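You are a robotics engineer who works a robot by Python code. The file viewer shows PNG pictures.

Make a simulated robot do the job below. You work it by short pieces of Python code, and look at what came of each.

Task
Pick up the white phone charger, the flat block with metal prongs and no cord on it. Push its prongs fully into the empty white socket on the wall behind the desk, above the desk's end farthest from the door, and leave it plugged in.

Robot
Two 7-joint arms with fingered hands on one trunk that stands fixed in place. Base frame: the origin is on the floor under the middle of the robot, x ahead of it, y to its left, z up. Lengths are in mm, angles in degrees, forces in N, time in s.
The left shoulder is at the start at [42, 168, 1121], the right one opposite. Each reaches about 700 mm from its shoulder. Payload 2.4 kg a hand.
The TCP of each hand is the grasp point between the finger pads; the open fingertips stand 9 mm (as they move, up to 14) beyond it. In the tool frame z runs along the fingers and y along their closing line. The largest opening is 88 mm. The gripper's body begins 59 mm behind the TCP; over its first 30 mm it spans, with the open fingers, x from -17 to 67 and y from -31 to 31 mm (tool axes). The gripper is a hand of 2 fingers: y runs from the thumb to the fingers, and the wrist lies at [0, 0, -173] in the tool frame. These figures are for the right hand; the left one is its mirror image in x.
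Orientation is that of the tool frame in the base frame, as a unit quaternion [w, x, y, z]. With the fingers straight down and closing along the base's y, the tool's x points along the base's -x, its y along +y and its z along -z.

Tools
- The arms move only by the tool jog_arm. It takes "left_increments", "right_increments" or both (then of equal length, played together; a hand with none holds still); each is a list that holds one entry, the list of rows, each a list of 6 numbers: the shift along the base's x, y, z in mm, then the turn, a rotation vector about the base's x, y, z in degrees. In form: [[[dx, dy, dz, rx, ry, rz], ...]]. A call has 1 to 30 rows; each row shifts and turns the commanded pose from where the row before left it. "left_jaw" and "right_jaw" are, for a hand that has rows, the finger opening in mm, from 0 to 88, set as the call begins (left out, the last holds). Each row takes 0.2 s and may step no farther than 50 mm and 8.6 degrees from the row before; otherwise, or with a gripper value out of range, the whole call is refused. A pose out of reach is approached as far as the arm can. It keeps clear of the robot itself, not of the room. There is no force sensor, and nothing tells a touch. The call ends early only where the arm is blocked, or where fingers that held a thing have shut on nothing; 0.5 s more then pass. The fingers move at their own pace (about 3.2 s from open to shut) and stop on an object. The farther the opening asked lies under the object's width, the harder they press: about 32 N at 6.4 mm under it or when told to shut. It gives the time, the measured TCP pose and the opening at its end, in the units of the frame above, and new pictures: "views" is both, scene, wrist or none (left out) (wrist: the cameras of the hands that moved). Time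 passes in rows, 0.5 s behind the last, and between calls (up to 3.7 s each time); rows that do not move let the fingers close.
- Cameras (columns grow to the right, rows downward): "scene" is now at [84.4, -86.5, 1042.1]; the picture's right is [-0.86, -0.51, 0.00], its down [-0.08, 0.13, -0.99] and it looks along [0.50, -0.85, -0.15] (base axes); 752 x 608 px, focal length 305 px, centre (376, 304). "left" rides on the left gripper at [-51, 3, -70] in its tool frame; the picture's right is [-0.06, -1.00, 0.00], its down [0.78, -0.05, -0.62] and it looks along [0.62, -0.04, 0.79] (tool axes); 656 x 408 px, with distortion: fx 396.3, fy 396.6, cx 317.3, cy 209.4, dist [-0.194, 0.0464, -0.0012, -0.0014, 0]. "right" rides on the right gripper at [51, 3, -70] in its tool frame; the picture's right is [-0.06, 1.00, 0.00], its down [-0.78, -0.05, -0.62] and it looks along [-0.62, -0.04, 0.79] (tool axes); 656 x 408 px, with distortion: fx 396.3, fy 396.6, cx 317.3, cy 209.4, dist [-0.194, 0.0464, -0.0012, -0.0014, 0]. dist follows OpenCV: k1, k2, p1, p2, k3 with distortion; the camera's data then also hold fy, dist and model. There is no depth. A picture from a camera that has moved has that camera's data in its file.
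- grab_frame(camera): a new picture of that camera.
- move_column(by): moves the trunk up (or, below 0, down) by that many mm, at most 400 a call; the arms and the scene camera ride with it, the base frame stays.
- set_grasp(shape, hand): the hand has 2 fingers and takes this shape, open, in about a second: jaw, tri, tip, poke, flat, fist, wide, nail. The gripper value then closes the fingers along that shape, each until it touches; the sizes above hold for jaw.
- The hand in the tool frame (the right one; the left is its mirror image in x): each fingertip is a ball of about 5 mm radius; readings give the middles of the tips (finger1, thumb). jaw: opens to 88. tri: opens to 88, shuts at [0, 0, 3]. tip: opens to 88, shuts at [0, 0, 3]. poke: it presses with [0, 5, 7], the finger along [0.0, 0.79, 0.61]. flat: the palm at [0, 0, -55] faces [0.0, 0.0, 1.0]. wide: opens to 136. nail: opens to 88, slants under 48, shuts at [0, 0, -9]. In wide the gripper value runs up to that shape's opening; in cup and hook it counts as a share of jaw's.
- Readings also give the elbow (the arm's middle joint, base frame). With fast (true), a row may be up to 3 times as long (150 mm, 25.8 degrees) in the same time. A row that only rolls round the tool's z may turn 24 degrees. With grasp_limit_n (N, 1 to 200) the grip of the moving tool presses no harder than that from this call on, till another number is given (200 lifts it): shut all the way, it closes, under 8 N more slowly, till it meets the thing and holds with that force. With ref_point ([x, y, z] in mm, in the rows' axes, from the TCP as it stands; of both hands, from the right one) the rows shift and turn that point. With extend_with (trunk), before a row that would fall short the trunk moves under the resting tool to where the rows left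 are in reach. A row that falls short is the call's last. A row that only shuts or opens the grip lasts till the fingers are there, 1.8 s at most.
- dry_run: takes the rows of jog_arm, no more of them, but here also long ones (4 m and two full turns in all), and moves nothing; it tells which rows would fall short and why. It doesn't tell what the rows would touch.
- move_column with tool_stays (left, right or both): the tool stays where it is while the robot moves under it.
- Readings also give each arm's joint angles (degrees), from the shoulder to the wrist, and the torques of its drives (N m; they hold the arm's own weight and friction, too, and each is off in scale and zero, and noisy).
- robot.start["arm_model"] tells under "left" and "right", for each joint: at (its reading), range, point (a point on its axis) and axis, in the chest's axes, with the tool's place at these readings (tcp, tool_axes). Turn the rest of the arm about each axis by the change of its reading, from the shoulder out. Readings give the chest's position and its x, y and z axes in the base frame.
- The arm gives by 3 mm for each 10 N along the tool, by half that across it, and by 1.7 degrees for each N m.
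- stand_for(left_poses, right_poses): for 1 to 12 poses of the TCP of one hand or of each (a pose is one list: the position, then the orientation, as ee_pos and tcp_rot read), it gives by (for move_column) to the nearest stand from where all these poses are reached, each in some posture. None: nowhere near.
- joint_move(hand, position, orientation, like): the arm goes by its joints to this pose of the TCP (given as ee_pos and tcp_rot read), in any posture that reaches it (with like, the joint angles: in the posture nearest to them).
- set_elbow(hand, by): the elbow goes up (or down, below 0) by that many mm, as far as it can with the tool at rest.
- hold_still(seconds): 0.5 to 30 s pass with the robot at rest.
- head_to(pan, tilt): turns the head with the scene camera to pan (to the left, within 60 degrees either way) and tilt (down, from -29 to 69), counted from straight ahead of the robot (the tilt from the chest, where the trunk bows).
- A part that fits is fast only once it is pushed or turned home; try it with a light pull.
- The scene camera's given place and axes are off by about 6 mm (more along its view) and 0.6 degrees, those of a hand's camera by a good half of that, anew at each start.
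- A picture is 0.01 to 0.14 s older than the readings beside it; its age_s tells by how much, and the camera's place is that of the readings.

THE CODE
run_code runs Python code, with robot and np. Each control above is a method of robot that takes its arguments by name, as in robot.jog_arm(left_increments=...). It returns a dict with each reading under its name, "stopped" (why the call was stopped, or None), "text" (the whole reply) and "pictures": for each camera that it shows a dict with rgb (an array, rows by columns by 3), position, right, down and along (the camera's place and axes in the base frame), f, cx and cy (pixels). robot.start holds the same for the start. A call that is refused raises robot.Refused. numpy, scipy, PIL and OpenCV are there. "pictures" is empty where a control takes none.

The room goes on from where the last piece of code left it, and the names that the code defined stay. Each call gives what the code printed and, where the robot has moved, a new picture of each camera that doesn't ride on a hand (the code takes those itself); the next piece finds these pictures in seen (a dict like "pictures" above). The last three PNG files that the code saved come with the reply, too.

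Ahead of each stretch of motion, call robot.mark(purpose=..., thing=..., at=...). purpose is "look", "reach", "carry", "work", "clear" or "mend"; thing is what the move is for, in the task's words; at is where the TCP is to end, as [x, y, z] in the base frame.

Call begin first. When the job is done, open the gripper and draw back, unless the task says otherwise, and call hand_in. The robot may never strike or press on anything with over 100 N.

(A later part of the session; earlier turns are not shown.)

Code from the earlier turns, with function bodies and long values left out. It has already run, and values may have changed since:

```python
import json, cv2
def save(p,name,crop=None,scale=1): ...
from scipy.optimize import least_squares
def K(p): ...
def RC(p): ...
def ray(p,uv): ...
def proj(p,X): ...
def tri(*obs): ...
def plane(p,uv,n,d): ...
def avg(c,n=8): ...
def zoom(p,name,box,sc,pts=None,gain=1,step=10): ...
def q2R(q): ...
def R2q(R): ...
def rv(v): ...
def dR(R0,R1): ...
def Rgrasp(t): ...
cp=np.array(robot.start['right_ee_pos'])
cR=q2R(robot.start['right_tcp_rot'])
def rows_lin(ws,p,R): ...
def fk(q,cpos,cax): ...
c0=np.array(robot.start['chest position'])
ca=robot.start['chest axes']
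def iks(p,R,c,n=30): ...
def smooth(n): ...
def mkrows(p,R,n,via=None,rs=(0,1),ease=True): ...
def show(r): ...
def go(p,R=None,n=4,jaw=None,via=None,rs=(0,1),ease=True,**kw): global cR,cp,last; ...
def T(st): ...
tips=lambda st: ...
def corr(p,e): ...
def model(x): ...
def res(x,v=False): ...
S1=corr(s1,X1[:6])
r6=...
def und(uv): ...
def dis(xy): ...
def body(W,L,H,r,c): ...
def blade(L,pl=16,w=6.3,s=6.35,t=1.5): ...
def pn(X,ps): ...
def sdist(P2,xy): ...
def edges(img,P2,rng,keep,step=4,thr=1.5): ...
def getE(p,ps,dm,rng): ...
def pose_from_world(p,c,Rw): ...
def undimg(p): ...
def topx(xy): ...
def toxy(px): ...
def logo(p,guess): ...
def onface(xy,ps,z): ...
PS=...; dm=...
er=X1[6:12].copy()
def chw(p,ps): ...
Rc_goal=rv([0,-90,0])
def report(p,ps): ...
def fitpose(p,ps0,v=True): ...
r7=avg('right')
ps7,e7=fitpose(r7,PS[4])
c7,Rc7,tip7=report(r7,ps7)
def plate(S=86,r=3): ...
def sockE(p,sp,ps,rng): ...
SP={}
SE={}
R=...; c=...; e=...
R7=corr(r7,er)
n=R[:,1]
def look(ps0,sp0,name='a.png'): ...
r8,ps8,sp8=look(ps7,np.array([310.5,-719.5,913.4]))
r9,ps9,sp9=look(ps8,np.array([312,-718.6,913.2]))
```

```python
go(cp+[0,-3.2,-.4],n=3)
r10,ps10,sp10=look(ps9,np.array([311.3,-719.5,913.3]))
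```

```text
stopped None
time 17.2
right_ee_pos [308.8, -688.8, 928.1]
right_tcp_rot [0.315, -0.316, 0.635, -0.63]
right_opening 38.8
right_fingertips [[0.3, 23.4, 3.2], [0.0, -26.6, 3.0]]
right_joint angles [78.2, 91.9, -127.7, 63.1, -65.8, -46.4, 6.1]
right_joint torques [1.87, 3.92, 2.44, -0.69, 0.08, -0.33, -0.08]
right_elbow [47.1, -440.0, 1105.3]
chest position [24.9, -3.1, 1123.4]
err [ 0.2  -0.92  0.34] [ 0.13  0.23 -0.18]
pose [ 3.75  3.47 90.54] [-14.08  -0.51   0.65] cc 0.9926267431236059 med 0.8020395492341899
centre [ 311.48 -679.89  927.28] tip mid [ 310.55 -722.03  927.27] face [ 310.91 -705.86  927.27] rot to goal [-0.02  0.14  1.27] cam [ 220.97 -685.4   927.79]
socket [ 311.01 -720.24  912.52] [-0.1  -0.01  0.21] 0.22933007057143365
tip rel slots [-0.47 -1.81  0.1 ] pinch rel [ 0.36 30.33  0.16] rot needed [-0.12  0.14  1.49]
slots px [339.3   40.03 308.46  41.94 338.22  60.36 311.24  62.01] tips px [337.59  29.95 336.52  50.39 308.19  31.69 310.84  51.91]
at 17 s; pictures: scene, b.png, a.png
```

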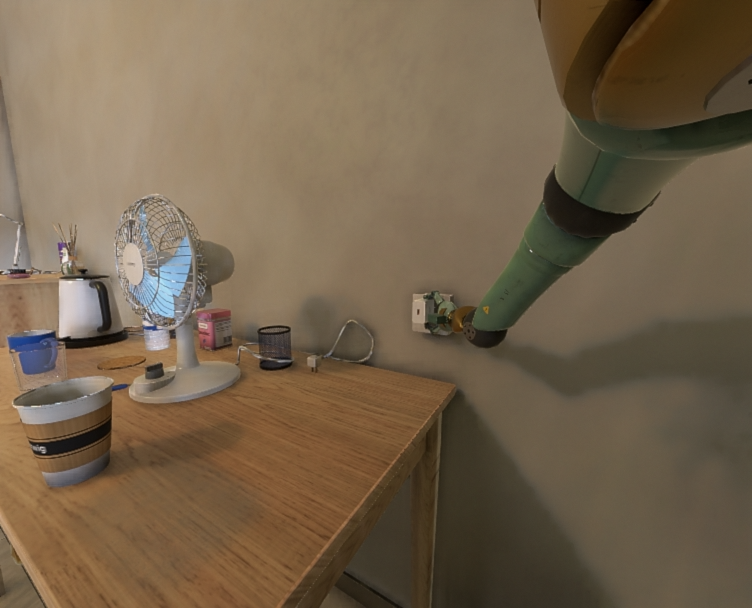

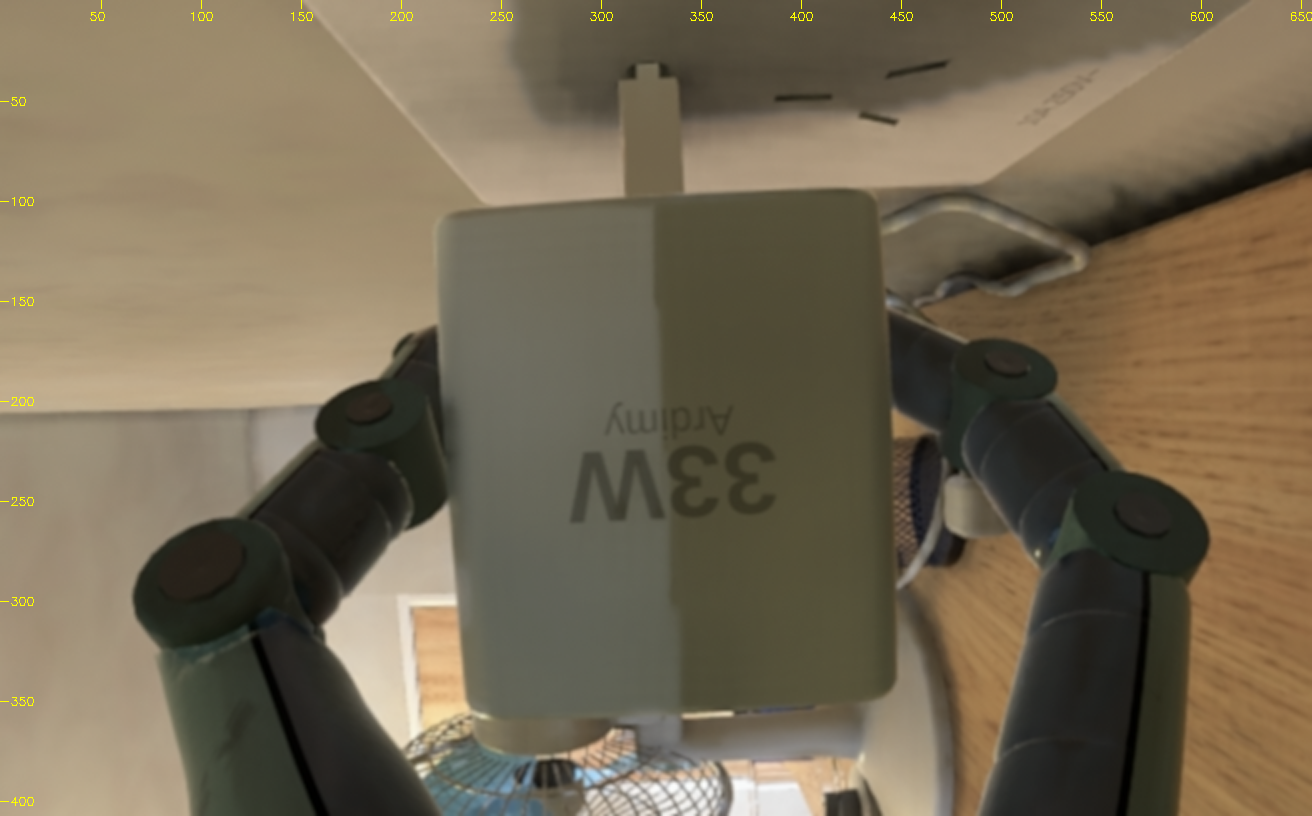

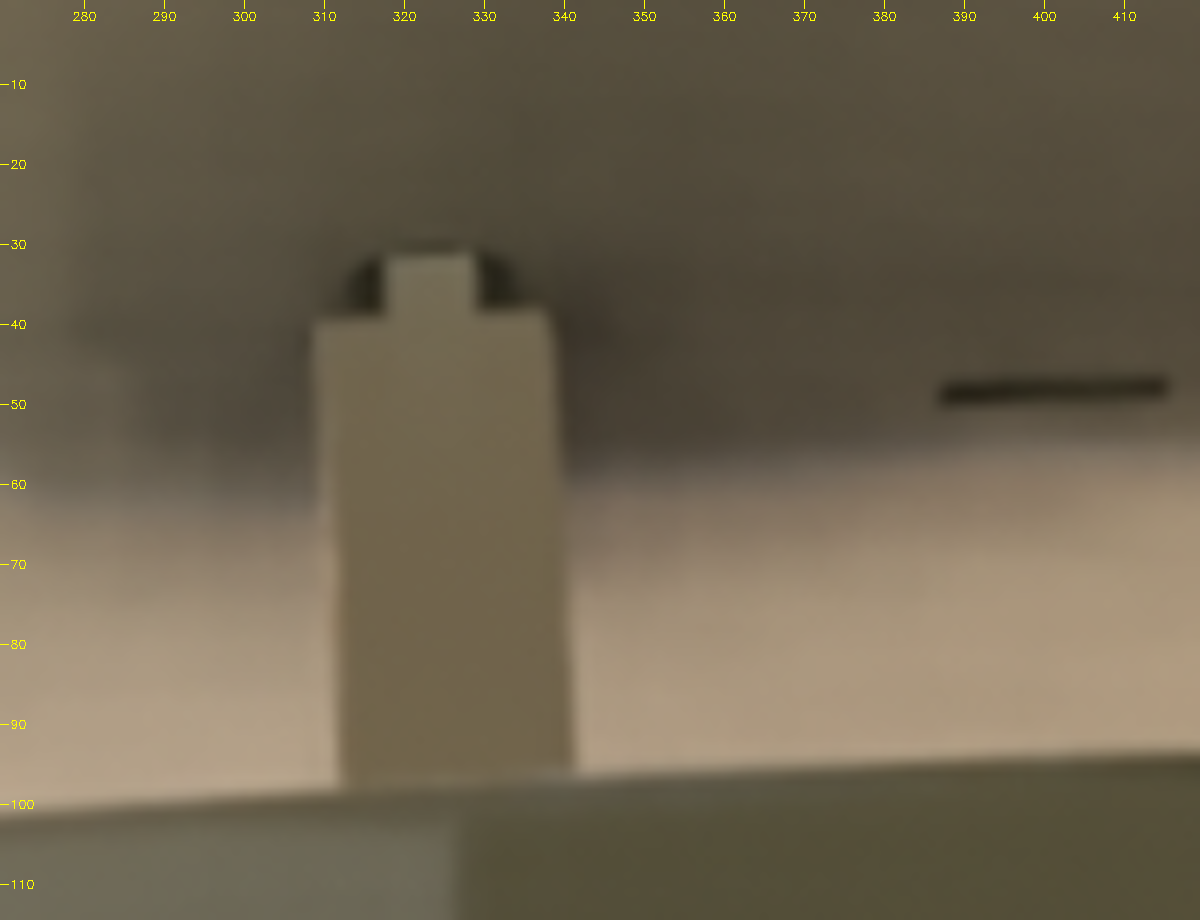

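```python
def blobs(p,guess):
    g=p['rgb'].astype(np.float32).mean(2);d=1-g/cv2.morphologyEx(g,cv2.MORPH_CLOSE,np.ones((9,9)))
    n,lab,stt,cen=cv2.connectedComponentsWithStats((d>.2).astype(np.uint8));ok=[i for i in range(1,n) if 25<stt[i,4]<250]
    out=[]
    for u in guess:
        i=min(ok,key=lambda i:np.linalg.norm(cen[i]-u));yy,xx=np.nonzero(lab==i);w=d[yy,xx];out.append([xx@w/w.sum(),yy@w/w.sum()])
    return np.array(out)
hb=und(blobs(r9,[(402,37),(457,23),(439,49)]))
R_=rv(sp9[3:]);o_=-R_.T@sp9[:3];d_=np.c_[hb,np.ones(3)]@R_;HP=o_+d_*((.2-o_[1])/d_[:,1:2]);print(HP)
def getE(p,ps,dm,rng):
    B=pn(body(*dm[:5]),ps);Bl=pn(blade(dm[1],dm[5],dm[6]),ps)
    eb=edges(p['rgb'],B,rng,lambda A,xy:sdist(Bl,xy[None])[0]>5 and 4<A[1]<403)
    return und(eb),np.zeros((0,2))
def look2(ps0):
    p=avg('right');p['st']=last
    zoom(p,'b.png',(0,0,656,408),2,step=50);zoom(p,'a.png',(200,30,500,150),4.4,gain=1.5,step=20)
    ps,e=fitpose(p,ps0);c,Rc,tip=report(p,ps)
    sp=pose_from_world(corr(p,er),np.array([311.2,-719.5,913.2]),np.eye(3));s0_=sp.copy()
    g=dis(pn(HP,sp));h=blobs(p,g);print('holes',h.ravel(),(h-g).ravel());m=np.linalg.norm(h-g,axis=1)<13;h=und(h)
    for rng in(12,5,3):
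        e=sockE(p,sp,ps,rng)
        o=least_squares(lambda x:np.r_[sdist(pn(plate(86,3.9),x),e)/.6,(pn(HP,x)-h)[m].ravel()*396/.1,dR(rv(s0_[3:]),rv(x[3:6]))/.2],sp,loss='soft_l1');sp=o.x
    cs,Rs=chw(p,sp);print('socket',cs,dR(np.eye(3),Rs),np.median(abs(o.fun)))
    print('tip rel slots',(tip-cs)@Rs-[0,0,14.65],'face',(c+Rc@[0,-dm[1]/2,0]-cs)@Rs-[0,.2,14.65],'rot needed',dR(Rc,Rs@Rc_goal))
    return p,ps,sp
go(cp+[-.2,-7,-.1],n=5)
r11,ps11,sp11=look2(ps10)
```

```text
[[  0.09   0.2   -3.52]
 [ -7.73   0.2  -14.68]
 [  7.99   0.2  -14.75]]
stopped None
time 18.6
right_ee_pos [307.2, -693.1, 928.0]
right_tcp_rot [0.317, -0.318, 0.633, -0.63]
right_opening 38.9
right_fingertips [[-0.5, 23.8, 1.9], [0.0, -25.8, 2.5]]
right_joint angles [77.1, 90.3, -128.6, 59.6, -66.8, -46.7, 9.9]
right_joint torques [1.19, 4.63, 1.62, -2.18, 0.62, -0.14, 0.02]
right_elbow [56.3, -438.0, 1099.8]
chest position [24.1, -0.9, 1122.1]
err [-1.2   1.78  0.34] [-0.02  0.16  0.18]
pose [ 3.95  4.14 90.31] [-14.27  -0.56   0.71] cc 0.9810989165222226 med 0.599895758442534
centre [ 311.   -684.46  927.33] tip mid [ 310.18 -726.6   927.38] face [ 310.5  -710.43  927.36] rot to goal [0.06 0.16 1.11] cam [ 220.76 -691.19  928.09]
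holes [403.    72.86 461.13  60.7  442.69  81.49] [ 1.07 -0.4   2.33 -0.34  2.92 -0.09]
socket [ 310.96 -719.52  912.76] [ 0.14 -0.06  0.19] 0.17243477356803377
tip rel slots [-0.78 -7.05 -0.02] face [-0.41  8.92 -0.07] rot needed [0.19 0.1  1.3 ]
at 19 s; pictures: scene, b.png, a.png
```

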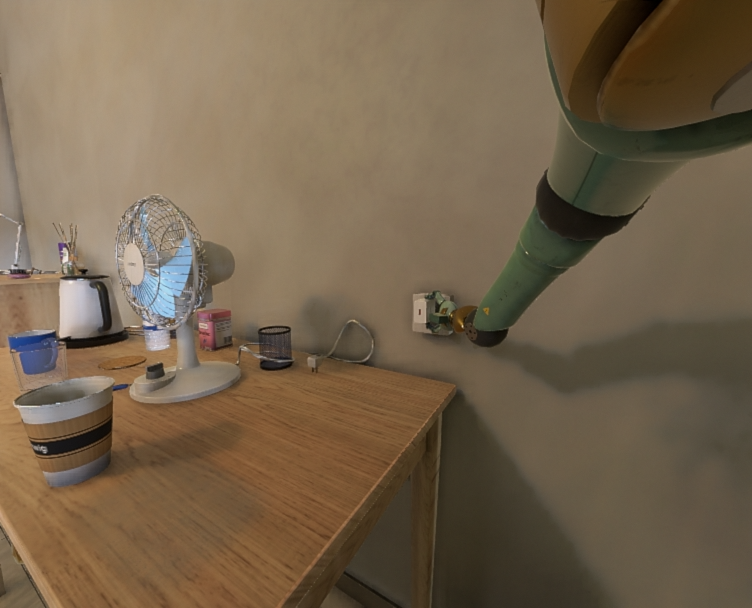

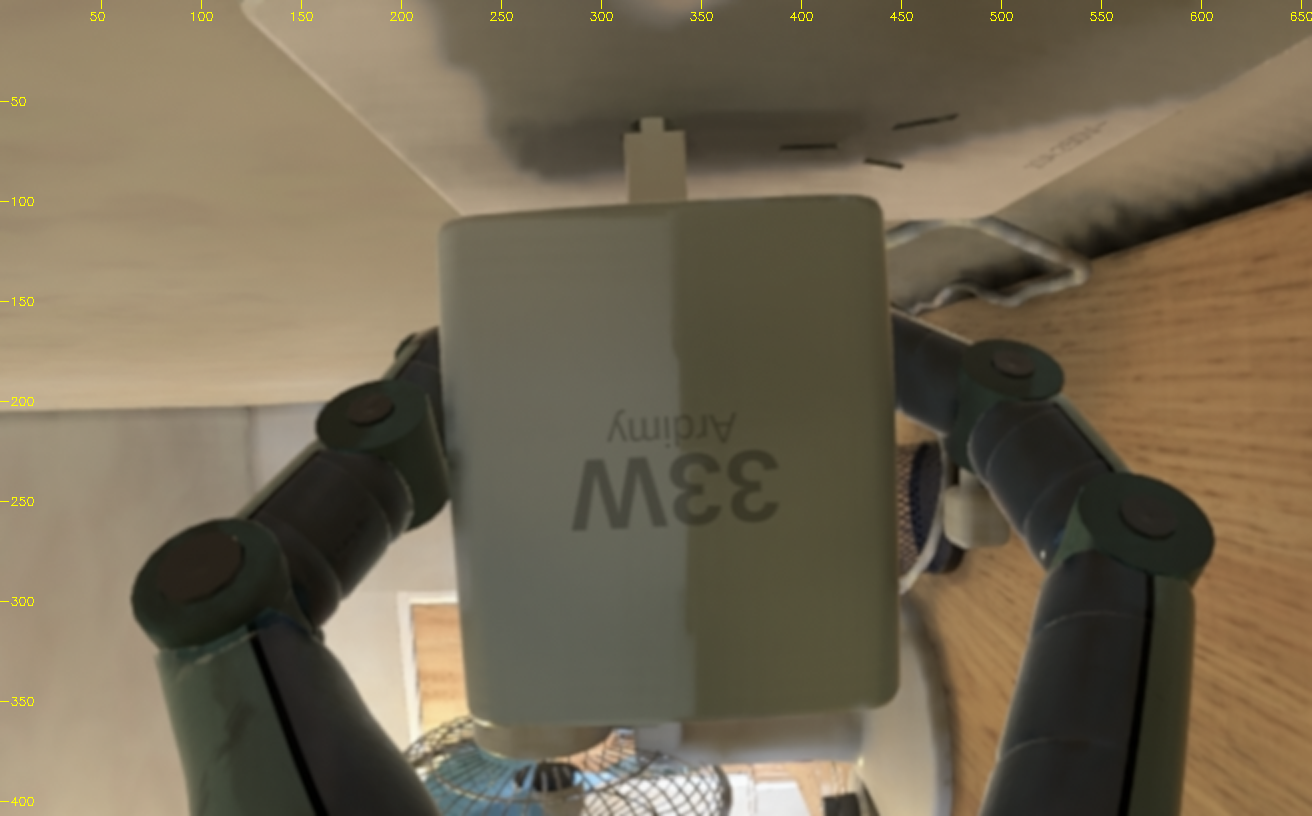

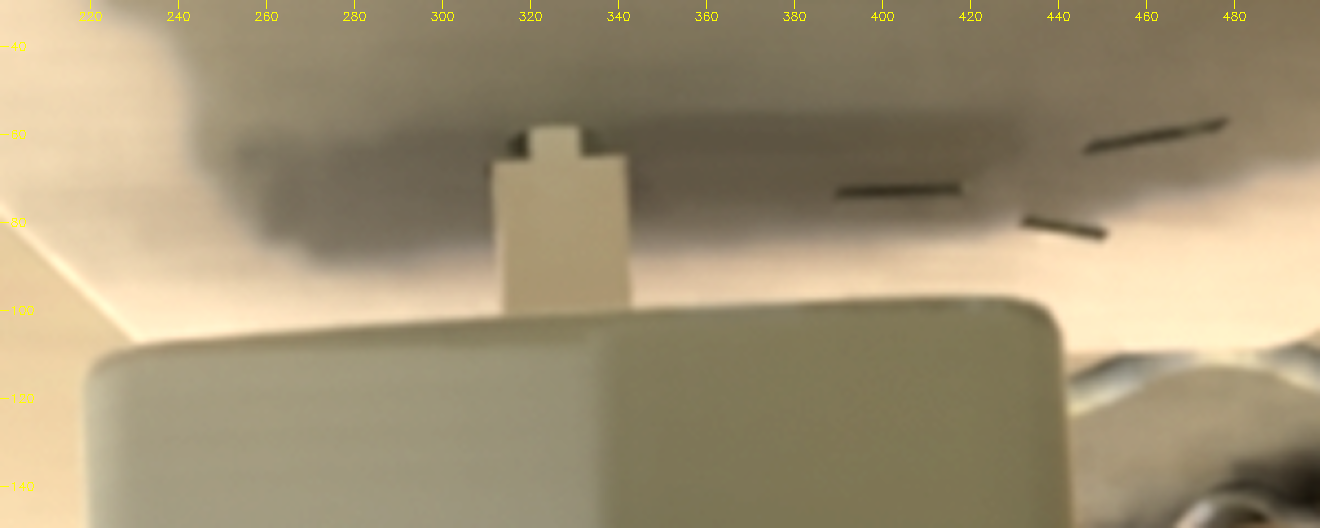

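```python
go(cp+[0.1,-11,0],n=7)
r12,ps12,sp12=look2(ps11)
```

```text
stopped None
time 20.2
right_ee_pos [307.7, -700.0, 928.0]
right_tcp_rot [0.318, -0.318, 0.632, -0.631]
right_opening 38.8
right_fingertips [[0.2, 23.9, 0.5], [-0.1, -26.4, 1.6]]
right_joint angles [75.1, 87.7, -129.8, 54.8, -67.2, -47.3, 14.8]
right_joint torques [1.39, 8.15, 1.43, -4.95, 1.68, 0.41, 0.06]
right_elbow [65.5, -434.4, 1095.3]
chest position [23.8, 1.4, 1122.8]
err [-0.8   5.88  0.34] [-0.13  0.01  0.26]
pose [-4.31 -1.21 78.61] [-40.39 -28.89  13.44] cc 0.554582840150465 med 2.611025055384518
centre [ 299.98 -696.08  935.16] tip mid [ 279.74 -733.02  936.56] face [ 287.51 -718.85  936.02] rot to goal [ 9.45 29.34 27.54] cam [ 221.56 -696.89  928.29]
holes [404.63  97.11 465.74  86.61 441.91 103.22] [-0.9   1.79  2.15  1.92 -1.59  1.36]
socket [ 310.4  -718.9   913.32] [ 0.14 -0.26  0.01] 0.23500210084273637
tip rel slots [-30.56 -14.06   8.76] face [-22.79  -0.09   8.16] rot needed [ 9.51 29.05 27.6 ]
at 20 s; pictures: scene, b.png, a.png
```

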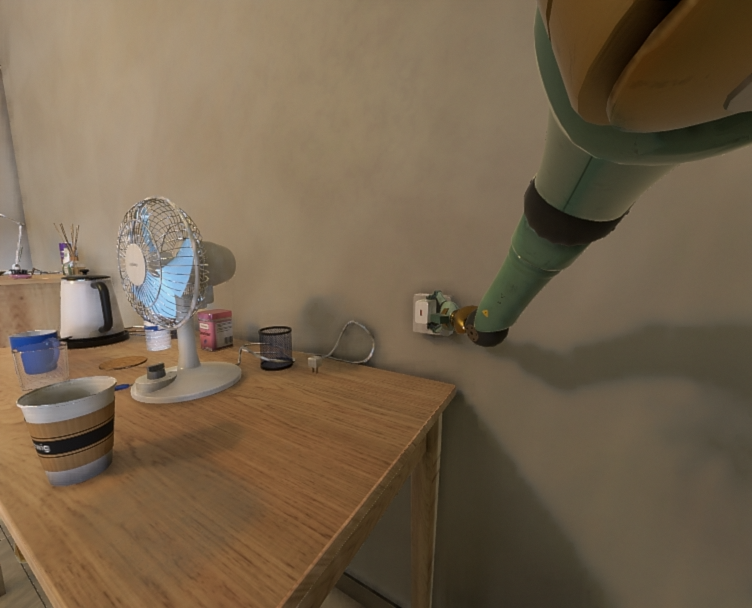

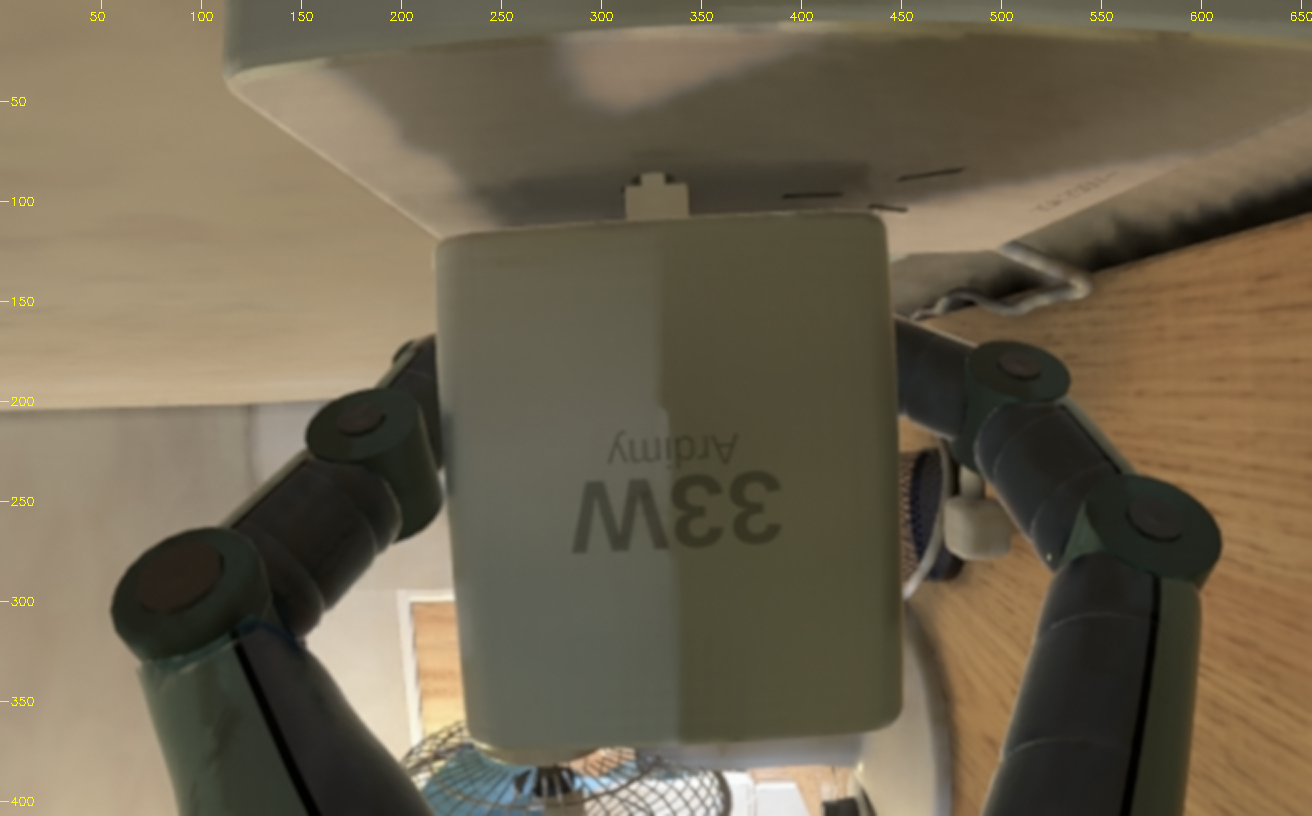

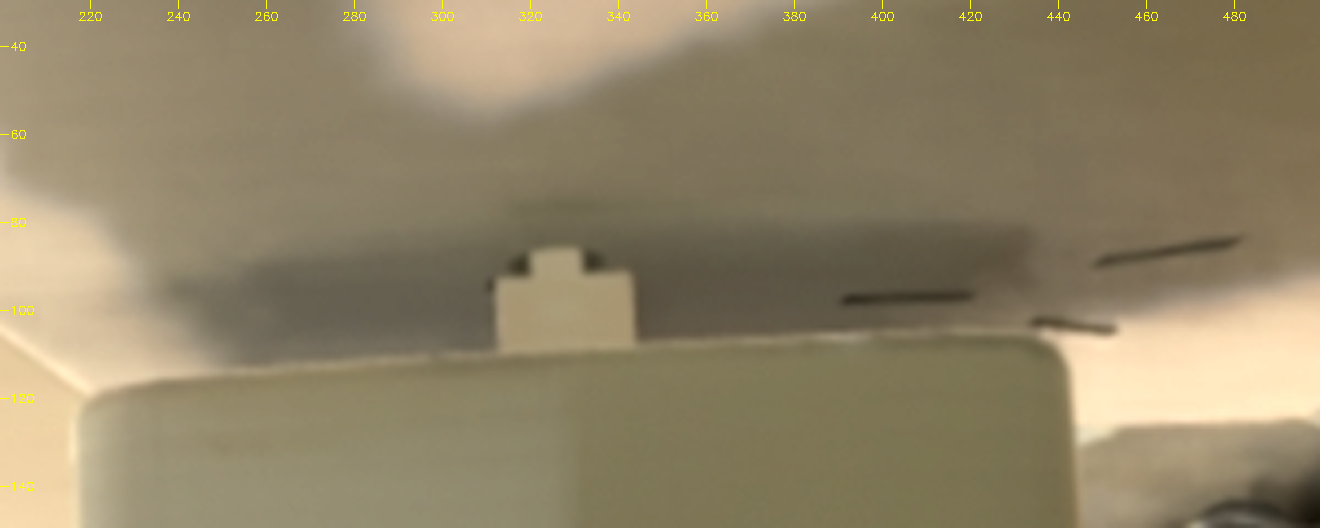

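```python
def force(st,ref):
    q=np.array(st['right_joint angles']);p0,R0_,_=fk(q,c0,ca);J=np.array([(fk(q+np.eye(7)[i]*.01,c0,ca)[0]-p0)/np.radians(.01)/1000 for i in range(7)])
    d=np.array(st['right_joint torques'])-ref;F=np.linalg.lstsq(J,d,rcond=None)[0];return F,d-J@F
tref=np.mean([p['st']['right_joint torques'] for p in(r7,r8,r9)],0)
for p in(r10,r11,r12):print(force(p['st'],tref))
_logo=logo
def logo(p,g):
    best=None
    for dv in(0,6,12,18,-6,-12,26):
        try:a=_logo(p,g+[0,dv])
        except cv2.error:continue
        if best is None or a[1]>best[1]:best=a
        if a[1]>.95:break
    return best
r12,ps12,sp12=look2(ps11+[0,1.5,-.5,0,0,0])
```

```text
(array([-1.5 ,  1.83,  1.43]), array([ 0.26,  0.1 , -0.06,  0.16,  0.12,  0.22, -0.07]))
(array([ 0.31, -5.8 , -1.87]), array([ 0.11, -0.13, -0.34, -0.14,  0.1 , -0.3 ,  0.03]))
(array([  0.28, -16.84,  -1.85]), array([ 0.31, -0.09, -0.5 , -0.1 ,  0.08, -0.19,  0.07]))
pose [ 4.03  6.18 89.11] [-14.11  -0.5    0.78] cc 0.9926334240821404 med 0.9205714206818358
centre [ 310.52 -687.95  927.58] tip mid [ 309.92 -730.1   927.69] face [ 310.15 -713.93  927.64] rot to goal [0.15 0.15 0.82] cam [ 221.56 -696.89  928.29]
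holes [404.8   97.16 465.81  86.61 441.94 103.22] [-0.73  1.84  2.21  1.91 -1.56  1.36]
socket [ 310.44 -718.93  913.31] [ 0.19 -0.14  0.  ] 0.2092294478351147
tip rel slots [ -0.49 -11.12  -0.24] face [-0.26  4.85 -0.33] rot needed [0.34 0.01 0.83]
at 20 s; pictures: b.png, a.png
```

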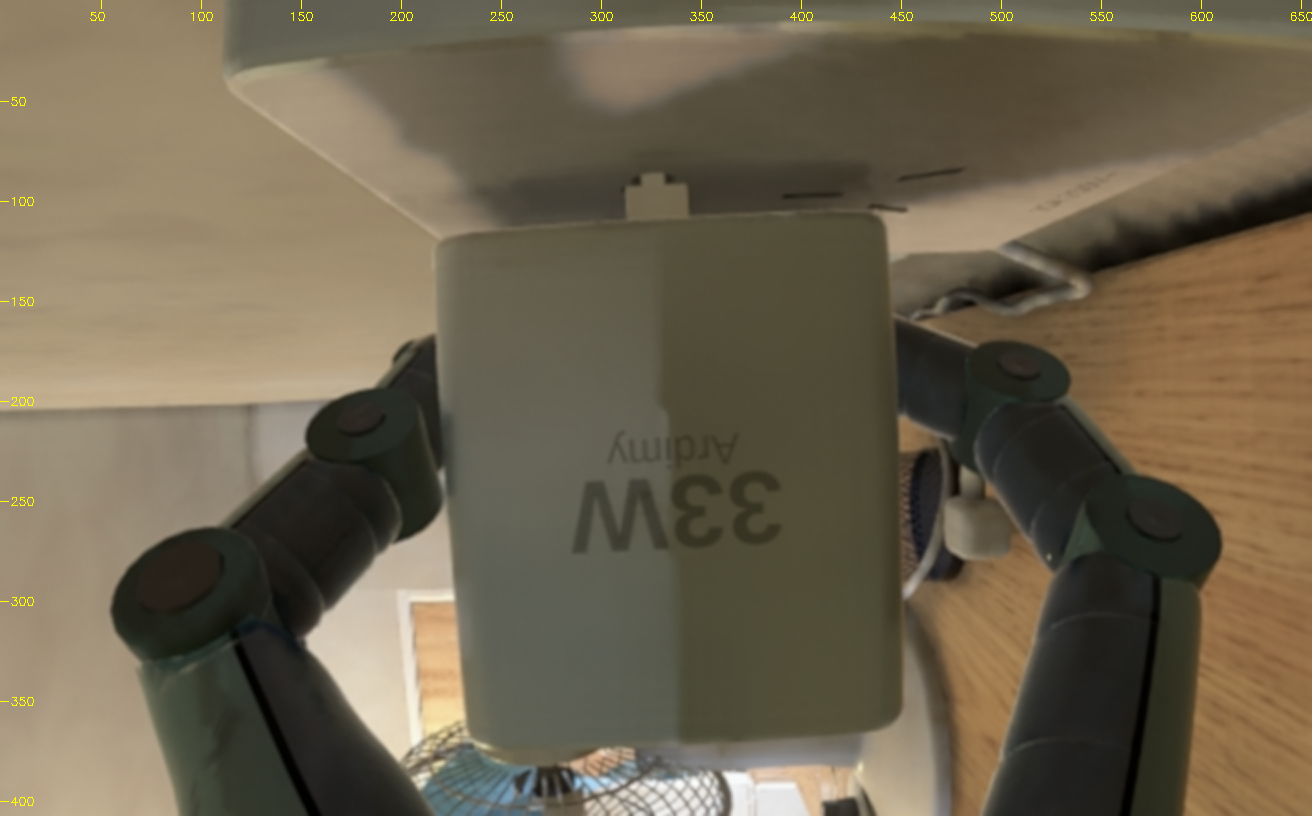

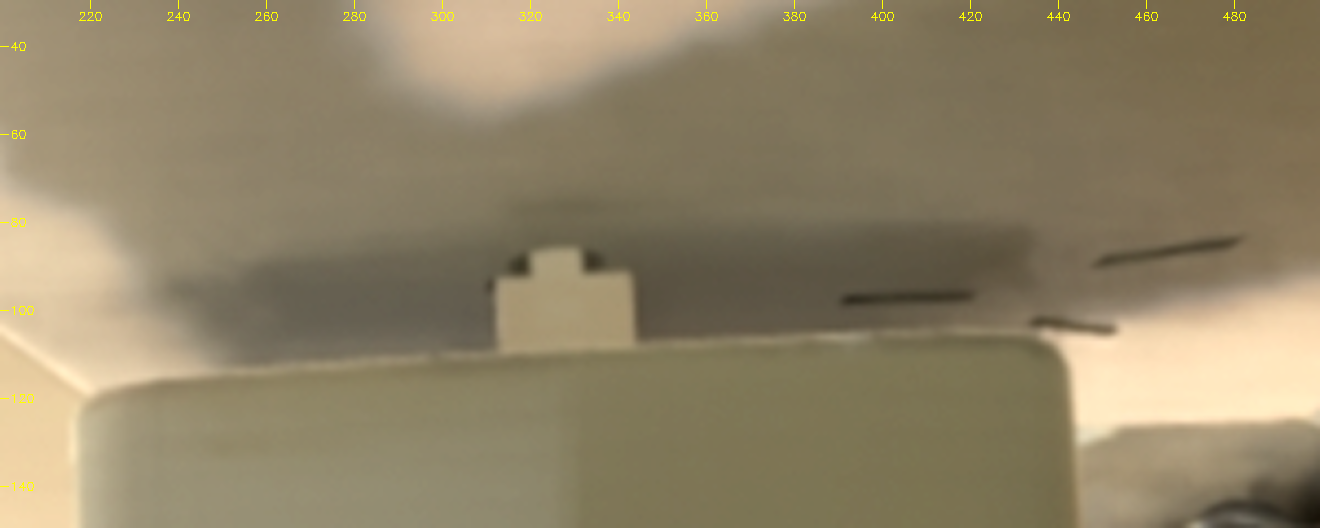

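```python
robot.mark(purpose='work',thing='white phone charger into the wall socket',at=[308.5,-708,928])
go(cp+[0.2,-8,0.1],n=5)
print(force(last,tref))
r13,ps13,sp13=look2(ps12+[0,.7,-.3,0,0,0])
```

```text
stopped None
time 21.4
right_ee_pos [308.6, -705.1, 929.1]
right_tcp_rot [0.318, -0.32, 0.633, -0.629]
right_opening 40.1
right_fingertips [[0.2, 23.9, 0.5], [-0.3, -25.9, 0.4]]
right_joint angles [73.5, 85.9, -130.6, 50.9, -67.4, -47.4, 18.5]
right_joint torques [1.41, 9.99, 1.14, -5.97, 2.19, 0.66, -0.01]
right_elbow [71.0, -439.6, 1087.5]
chest position [23.7, 0.9, 1124.4]
err [-0.1   8.78  1.34] [0.02 0.27 0.44]
(array([ -0.7 , -20.92,  -1.44]), array([ 0.41, -0.12, -0.68, -0.11,  0.15, -0.22, -0.  ]))
pose [ 4.42  7.32 88.7 ] [-13.79  -1.26   0.65] cc 0.9864451768885898 med 0.5642375423670789
centre [ 310.27 -693.87  927.41] tip mid [ 309.97 -736.02  927.3 ] face [ 310.08 -719.85  927.34] rot to goal [-0.15  0.79  0.42] cam [ 221.76 -704.1   928.59]
holes [462.77 113.95 462.77 113.95 462.77 113.95] [ 54.37 -11.53  -4.46  -3.15  16.56 -15.42]
socket [ 310.91 -720.4   913.71] [ 0.85  0.08 -0.07] 0.6510763969818277
tip rel slots [ -0.94 -15.42  -0.83] face [-0.84  0.55 -1.03] rot needed [0.7  0.86 0.35]
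at 21 s; pictures: scene, b.png, a.png
```

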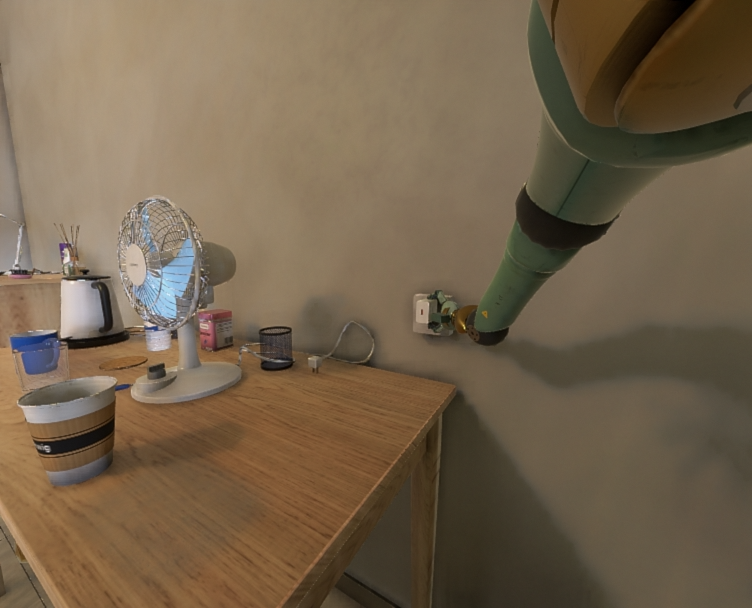

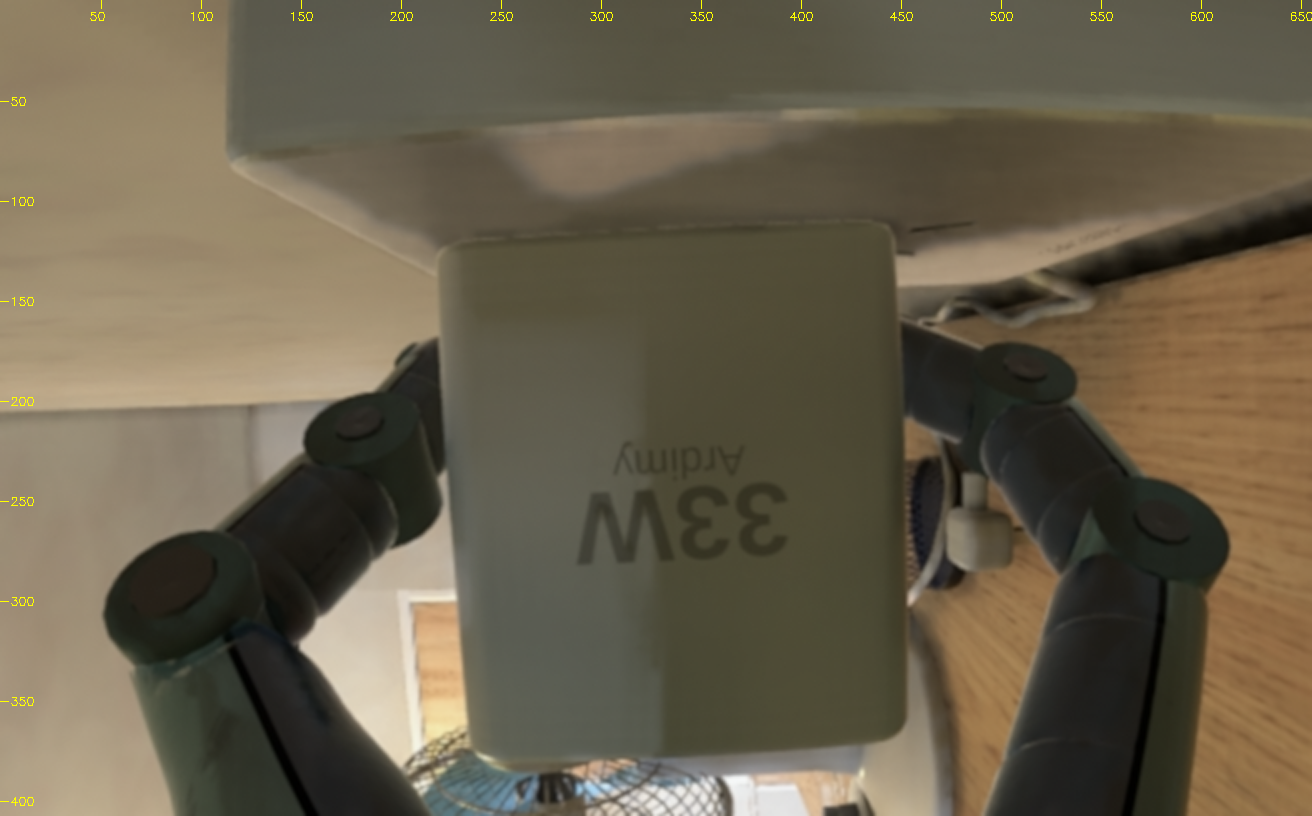

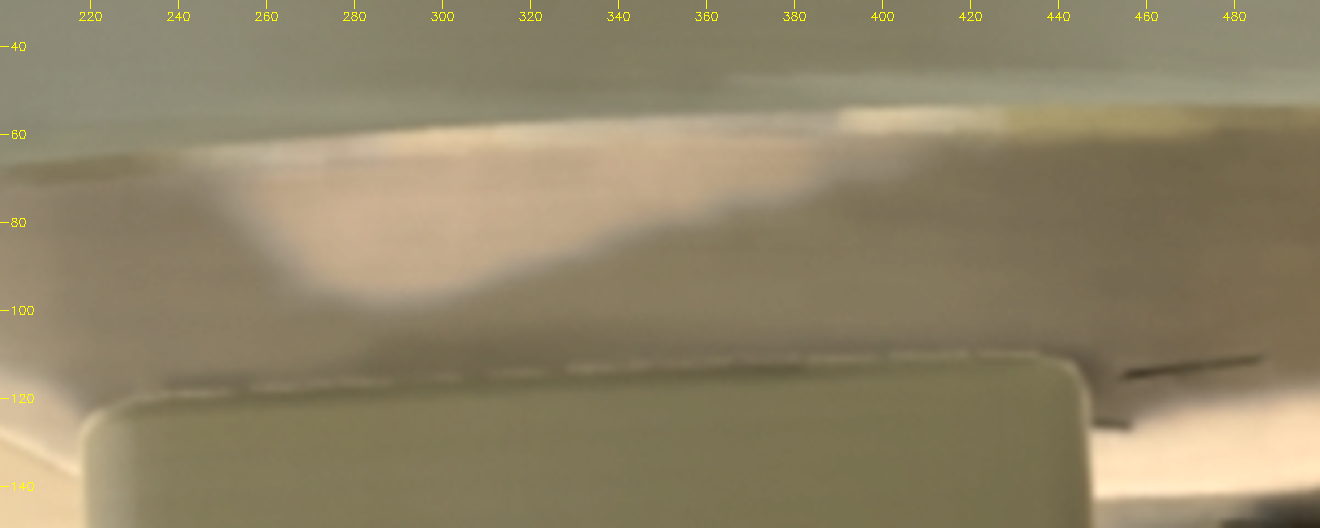

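```python
def gap(p,ps):
    # near lower slot (centre from its two ends) against the charger's front face
    q=corr(p,er);c,Rc=chw(p,ps);face=c+Rc@[0,-dm[1]/2,0]
    g0=proj(q,face+[-7.4,0,-29.2])[0]
    g=p['rgb'].astype(np.float32).mean(2);d=1-g/cv2.morphologyEx(g,cv2.MORPH_CLOSE,np.ones((7,1)))
    u,v=g0.round().astype(int);w=np.clip(d[v-10:v+8,u-17:u+22]-.08,0,None);yy,xx=np.mgrid[v-10:v+8,u-17:u+22]
    uv=[(xx*w).sum()/w.sum(),(yy*w).sum()/w.sum()]
    X=plane(q,uv,[1,0,0],face[0]-7.4);print('slot px',np.array(uv),g0,'gap',face[1]-X[1],'dz',X[2]-face[2])
gap(r13,ps13)
go(cp+[0.1,-3,0],n=3)
print(force(last,tref))
r14=avg('right');r14['st']=last;ps14,_=fitpose(r14,ps13+[0,.7,-.3,0,0,0]);report(r14,ps14);gap(r14,ps14)
zoom(r14,'b.png',(0,0,656,408),2,step=50)
```

```text
slot px [467.3 113.4] [469.97 113.74] gap 0.08778771218737802 dz -28.617453488872798
stopped None
time 22.3
right_ee_pos [308.9, -709.3, 928.4]
right_tcp_rot [0.318, -0.32, 0.632, -0.63]
right_opening 39.6
right_fingertips [[0.2, 23.9, 0.5], [-0.3, -25.9, 0.4]]
right_joint angles [72.6, 84.9, -131.1, 48.9, -67.4, -47.6, 20.4]
right_joint torques [2.38, 12.29, 1.29, -6.0, 2.32, 0.81, -0.09]
right_elbow [80.4, -434.9, 1088.7]
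chest position [23.9, 0.9, 1124.3]
err [0.1  7.58 0.64] [-0.13  0.19  0.44]
(array([ -4.71, -18.08,   2.46]), array([ 1.12,  0.24, -0.7 ,  0.48,  0.12,  0.46, -0.08]))
pose [ 4.27 10.46 88.63] [-13.95  -1.19   0.63] cc 0.9910257867168325 med 0.6359349165513934
centre [ 310.98 -693.05  927.87] tip mid [ 310.6  -735.2   927.69] face [ 310.74 -719.03  927.76] rot to goal [-0.25  0.86  0.52] cam [ 222.65 -706.5   928.5 ]
slot px [464.45 128.88] [470.08 128.18] gap -0.10768475939380551 dz -27.961717670525218
at 22 s; pictures: scene, b.png
```

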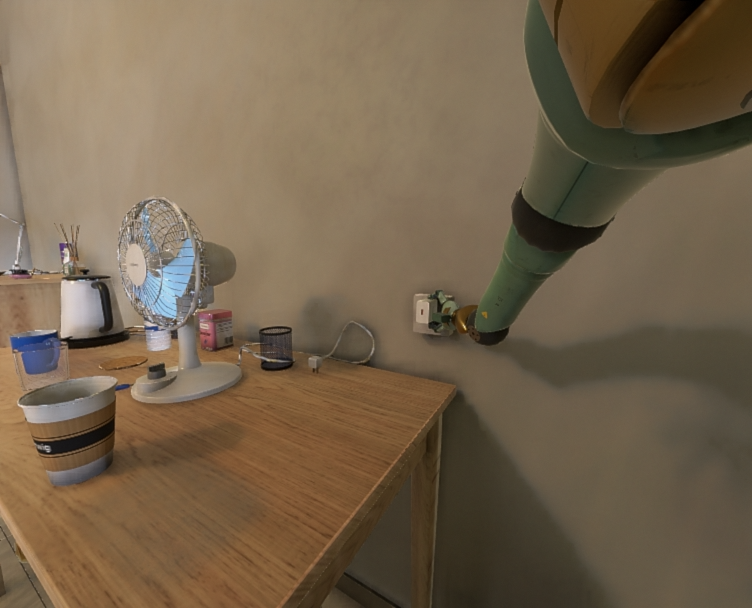

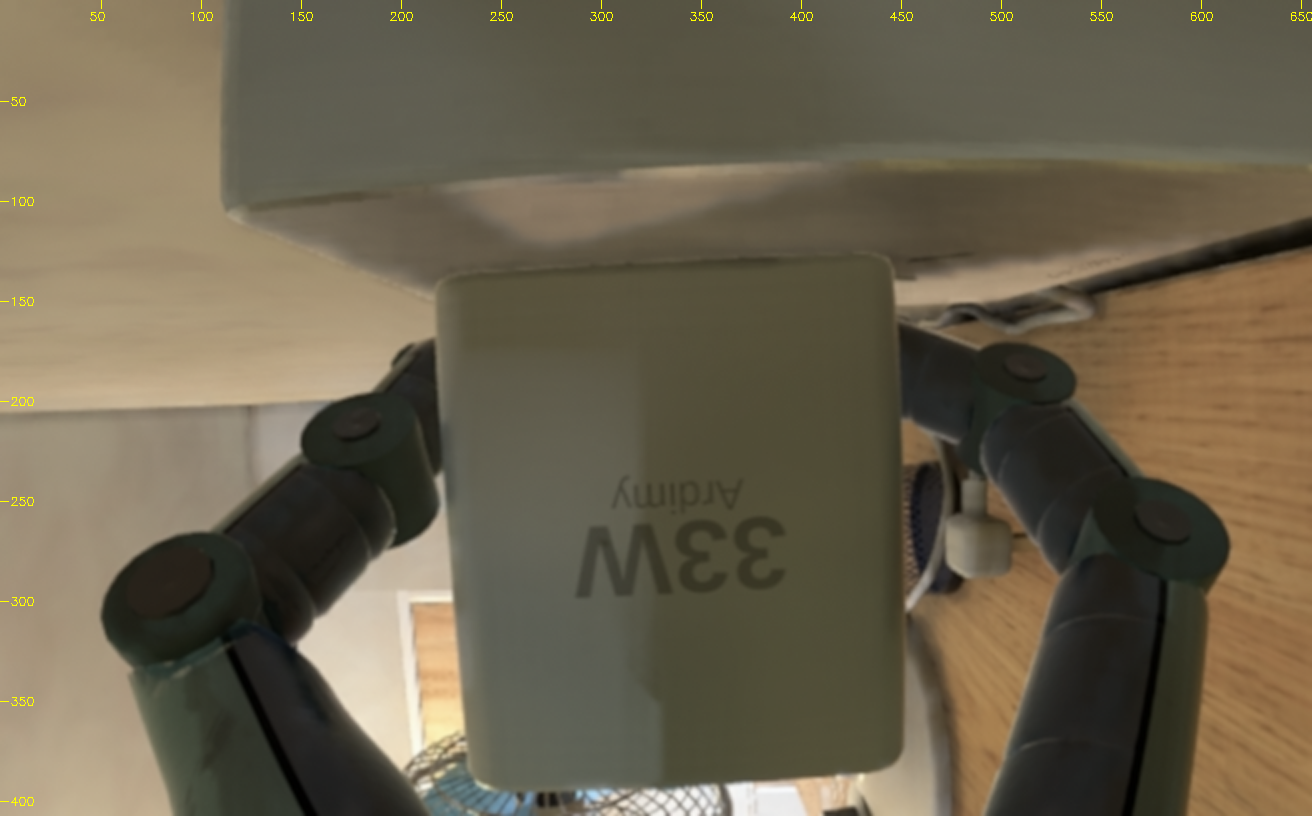

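```python
robot.mark(purpose='work',thing='white phone charger: light pull to check the fit',at=(cp+[-.3,12,0]).tolist())
go(cp+[-.3,12,0],n=4)
print(force(last,tref))
r15=avg('right');r15['st']=last;ps15,_=fitpose(r15,ps14+[0,-3,1.3,0,0,0]);report(r15,ps15);gap(r15,ps15)
zoom(r15,'b.png',(0,0,656,408),2,step=50)
```

```text
stopped None
time 23.4
right_ee_pos [308.7, -706.2, 928.8]
right_tcp_rot [0.317, -0.315, 0.634, -0.631]
right_opening 39.4
right_fingertips [[0.6, 22.6, 1.6], [-0.5, -26.7, 0.2]]
right_joint angles [74.6, 87.5, -129.3, 53.7, -67.3, -47.0, 15.5]
right_joint torques [0.67, 5.33, 0.34, -0.41, 0.01, 0.33, -0.09]
right_elbow [64.7, -436.6, 1093.6]
chest position [26.3, -2.6, 1122.9]
err [ 0.2  -1.32  1.04] [ 0.09 -0.06 -0.11]
(array([-5.82,  2.53, -1.82]), array([ 0.74,  0.11, -0.57,  0.13, -0.11,  0.25, -0.08]))
pose [ 3.67  8.13 89.22] [-13.52  -1.16   0.7 ] cc 0.9889228959981751 med 0.7147317523442864
centre [ 311.01 -693.42  927.35] tip mid [ 310.65 -735.57  927.29] face [ 310.79 -719.39  927.31] rot to goal [-0.08  0.85  0.49] cam [ 221.96 -703.9   927.5 ]
slot px [466.39 116.95] [465.52 117.82] gap 0.18065171471334907 dz -29.40811483384232
at 23 s; pictures: scene, b.png
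```

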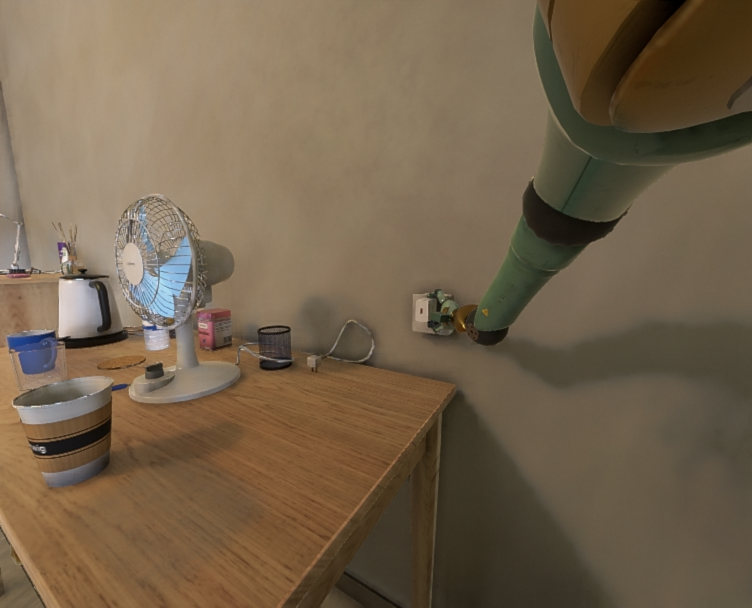

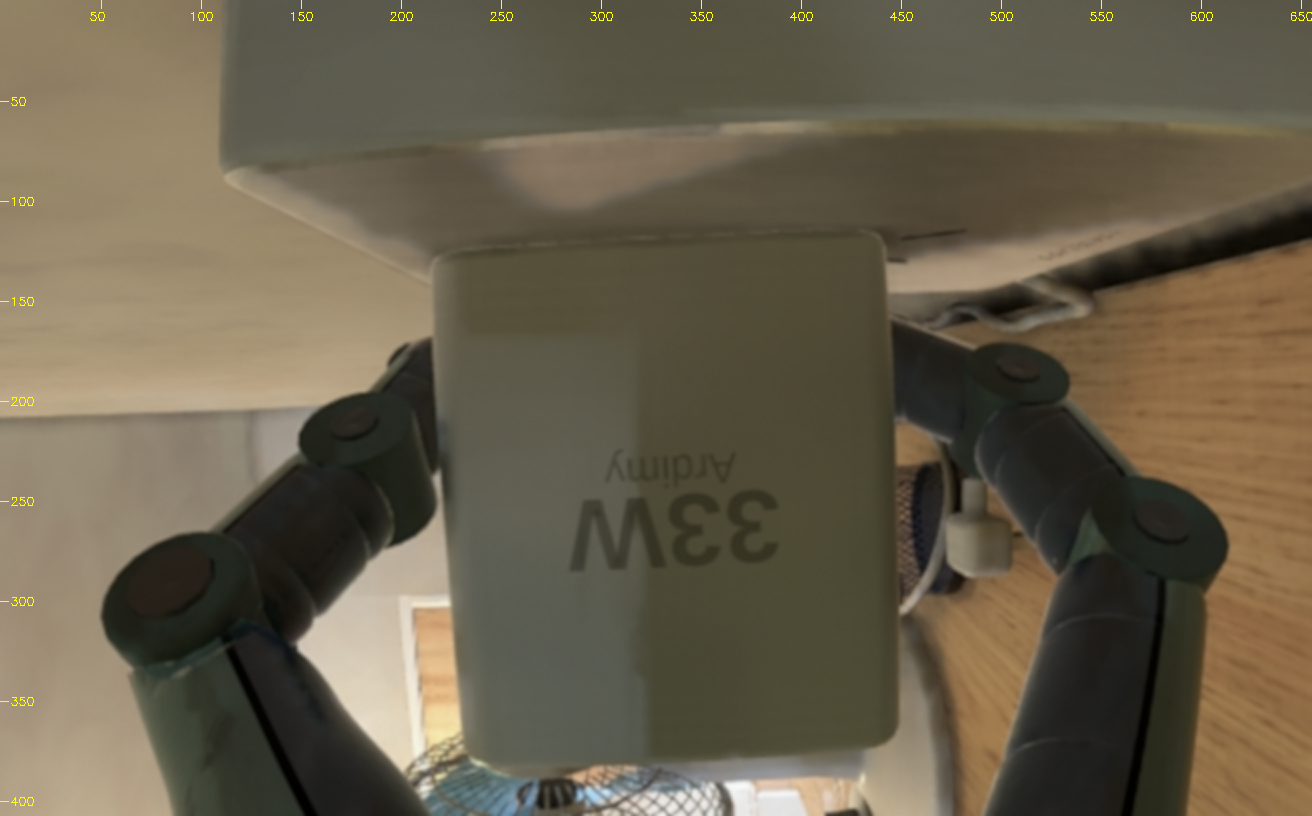

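```python
pend=cp-100*cR[:,2]
robot.mark(purpose='clear',thing='white phone charger',at=pend.tolist())
go(cp,n=1,jaw=70)
r16=avg('right');zoom(r16,'a.png',(0,0,656,408),2,step=50)
try:
    ps16,_=fitpose(r16,ps15);report(r16,ps16);gap(r16,ps16)
except Exception as ex: print(ex)
if last['right_opening']>60:
    go(pend,n=7)
    r17=avg('right');s17=avg('scene');zoom(r17,'b.png',(200,0,520,180),4,step=50,gain=1.4);zoom(s17,'c.png',(390,270,490,360),9,gain=1.4)
```

```text
stopped None
time 24.7
right_ee_pos [307.0, -705.7, 927.5]
right_tcp_rot [0.316, -0.316, 0.634, -0.631]
right_opening 69.5
right_fingertips [[0.3, 40.9, 3.0], [0.0, -41.3, 3.2]]
right_joint angles [74.7, 87.8, -129.2, 54.3, -67.3, -47.0, 15.0]
right_joint torques [1.77, 3.95, 1.58, -1.0, 0.09, -0.24, -0.05]
right_elbow [62.9, -435.2, 1092.6]
chest position [24.2, -2.2, 1123.3]
err [-1.5  -0.82 -0.26] [ 0.02  0.09 -0.11]
pose [ 3.25  7.08 90.74] [-13.23  -1.08   0.58] cc 0.9874687087414773 med 0.6157473752616305
centre [ 310.37 -693.7   927.89] tip mid [ 310.15 -735.85  927.75] face [ 310.24 -719.68  927.8 ] rot to goal [-0.19  0.71  0.29] cam [ 219.77 -703.    927.7 ]
slot px [458.84 113.78] [460.98 114.6 ] gap 0.1918010493454858 dz -28.735227043131772
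stopped None
time 26.6
right_ee_pos [227.1, -644.3, 929.9]
right_tcp_rot [0.316, -0.316, 0.634, -0.631]
right_opening 69.4
right_fingertips [[0.3, 40.9, 3.0], [0.4, -39.8, 3.3]]
right_joint angles [70.4, 107.9, -124.0, 85.8, -68.2, -55.5, -1.2]
right_joint torques [-1.05, 4.98, 2.2, -0.45, -0.06, -0.21, 0.01]
right_elbow [-19.6, -432.1, 1134.1]
chest position [23.8, -2.1, 1123.1]
err [-1.33  0.68  1.9 ] [ 0.02  0.09 -0.11]
at 27 s; pictures: scene, a.png, b.png, c.png
```

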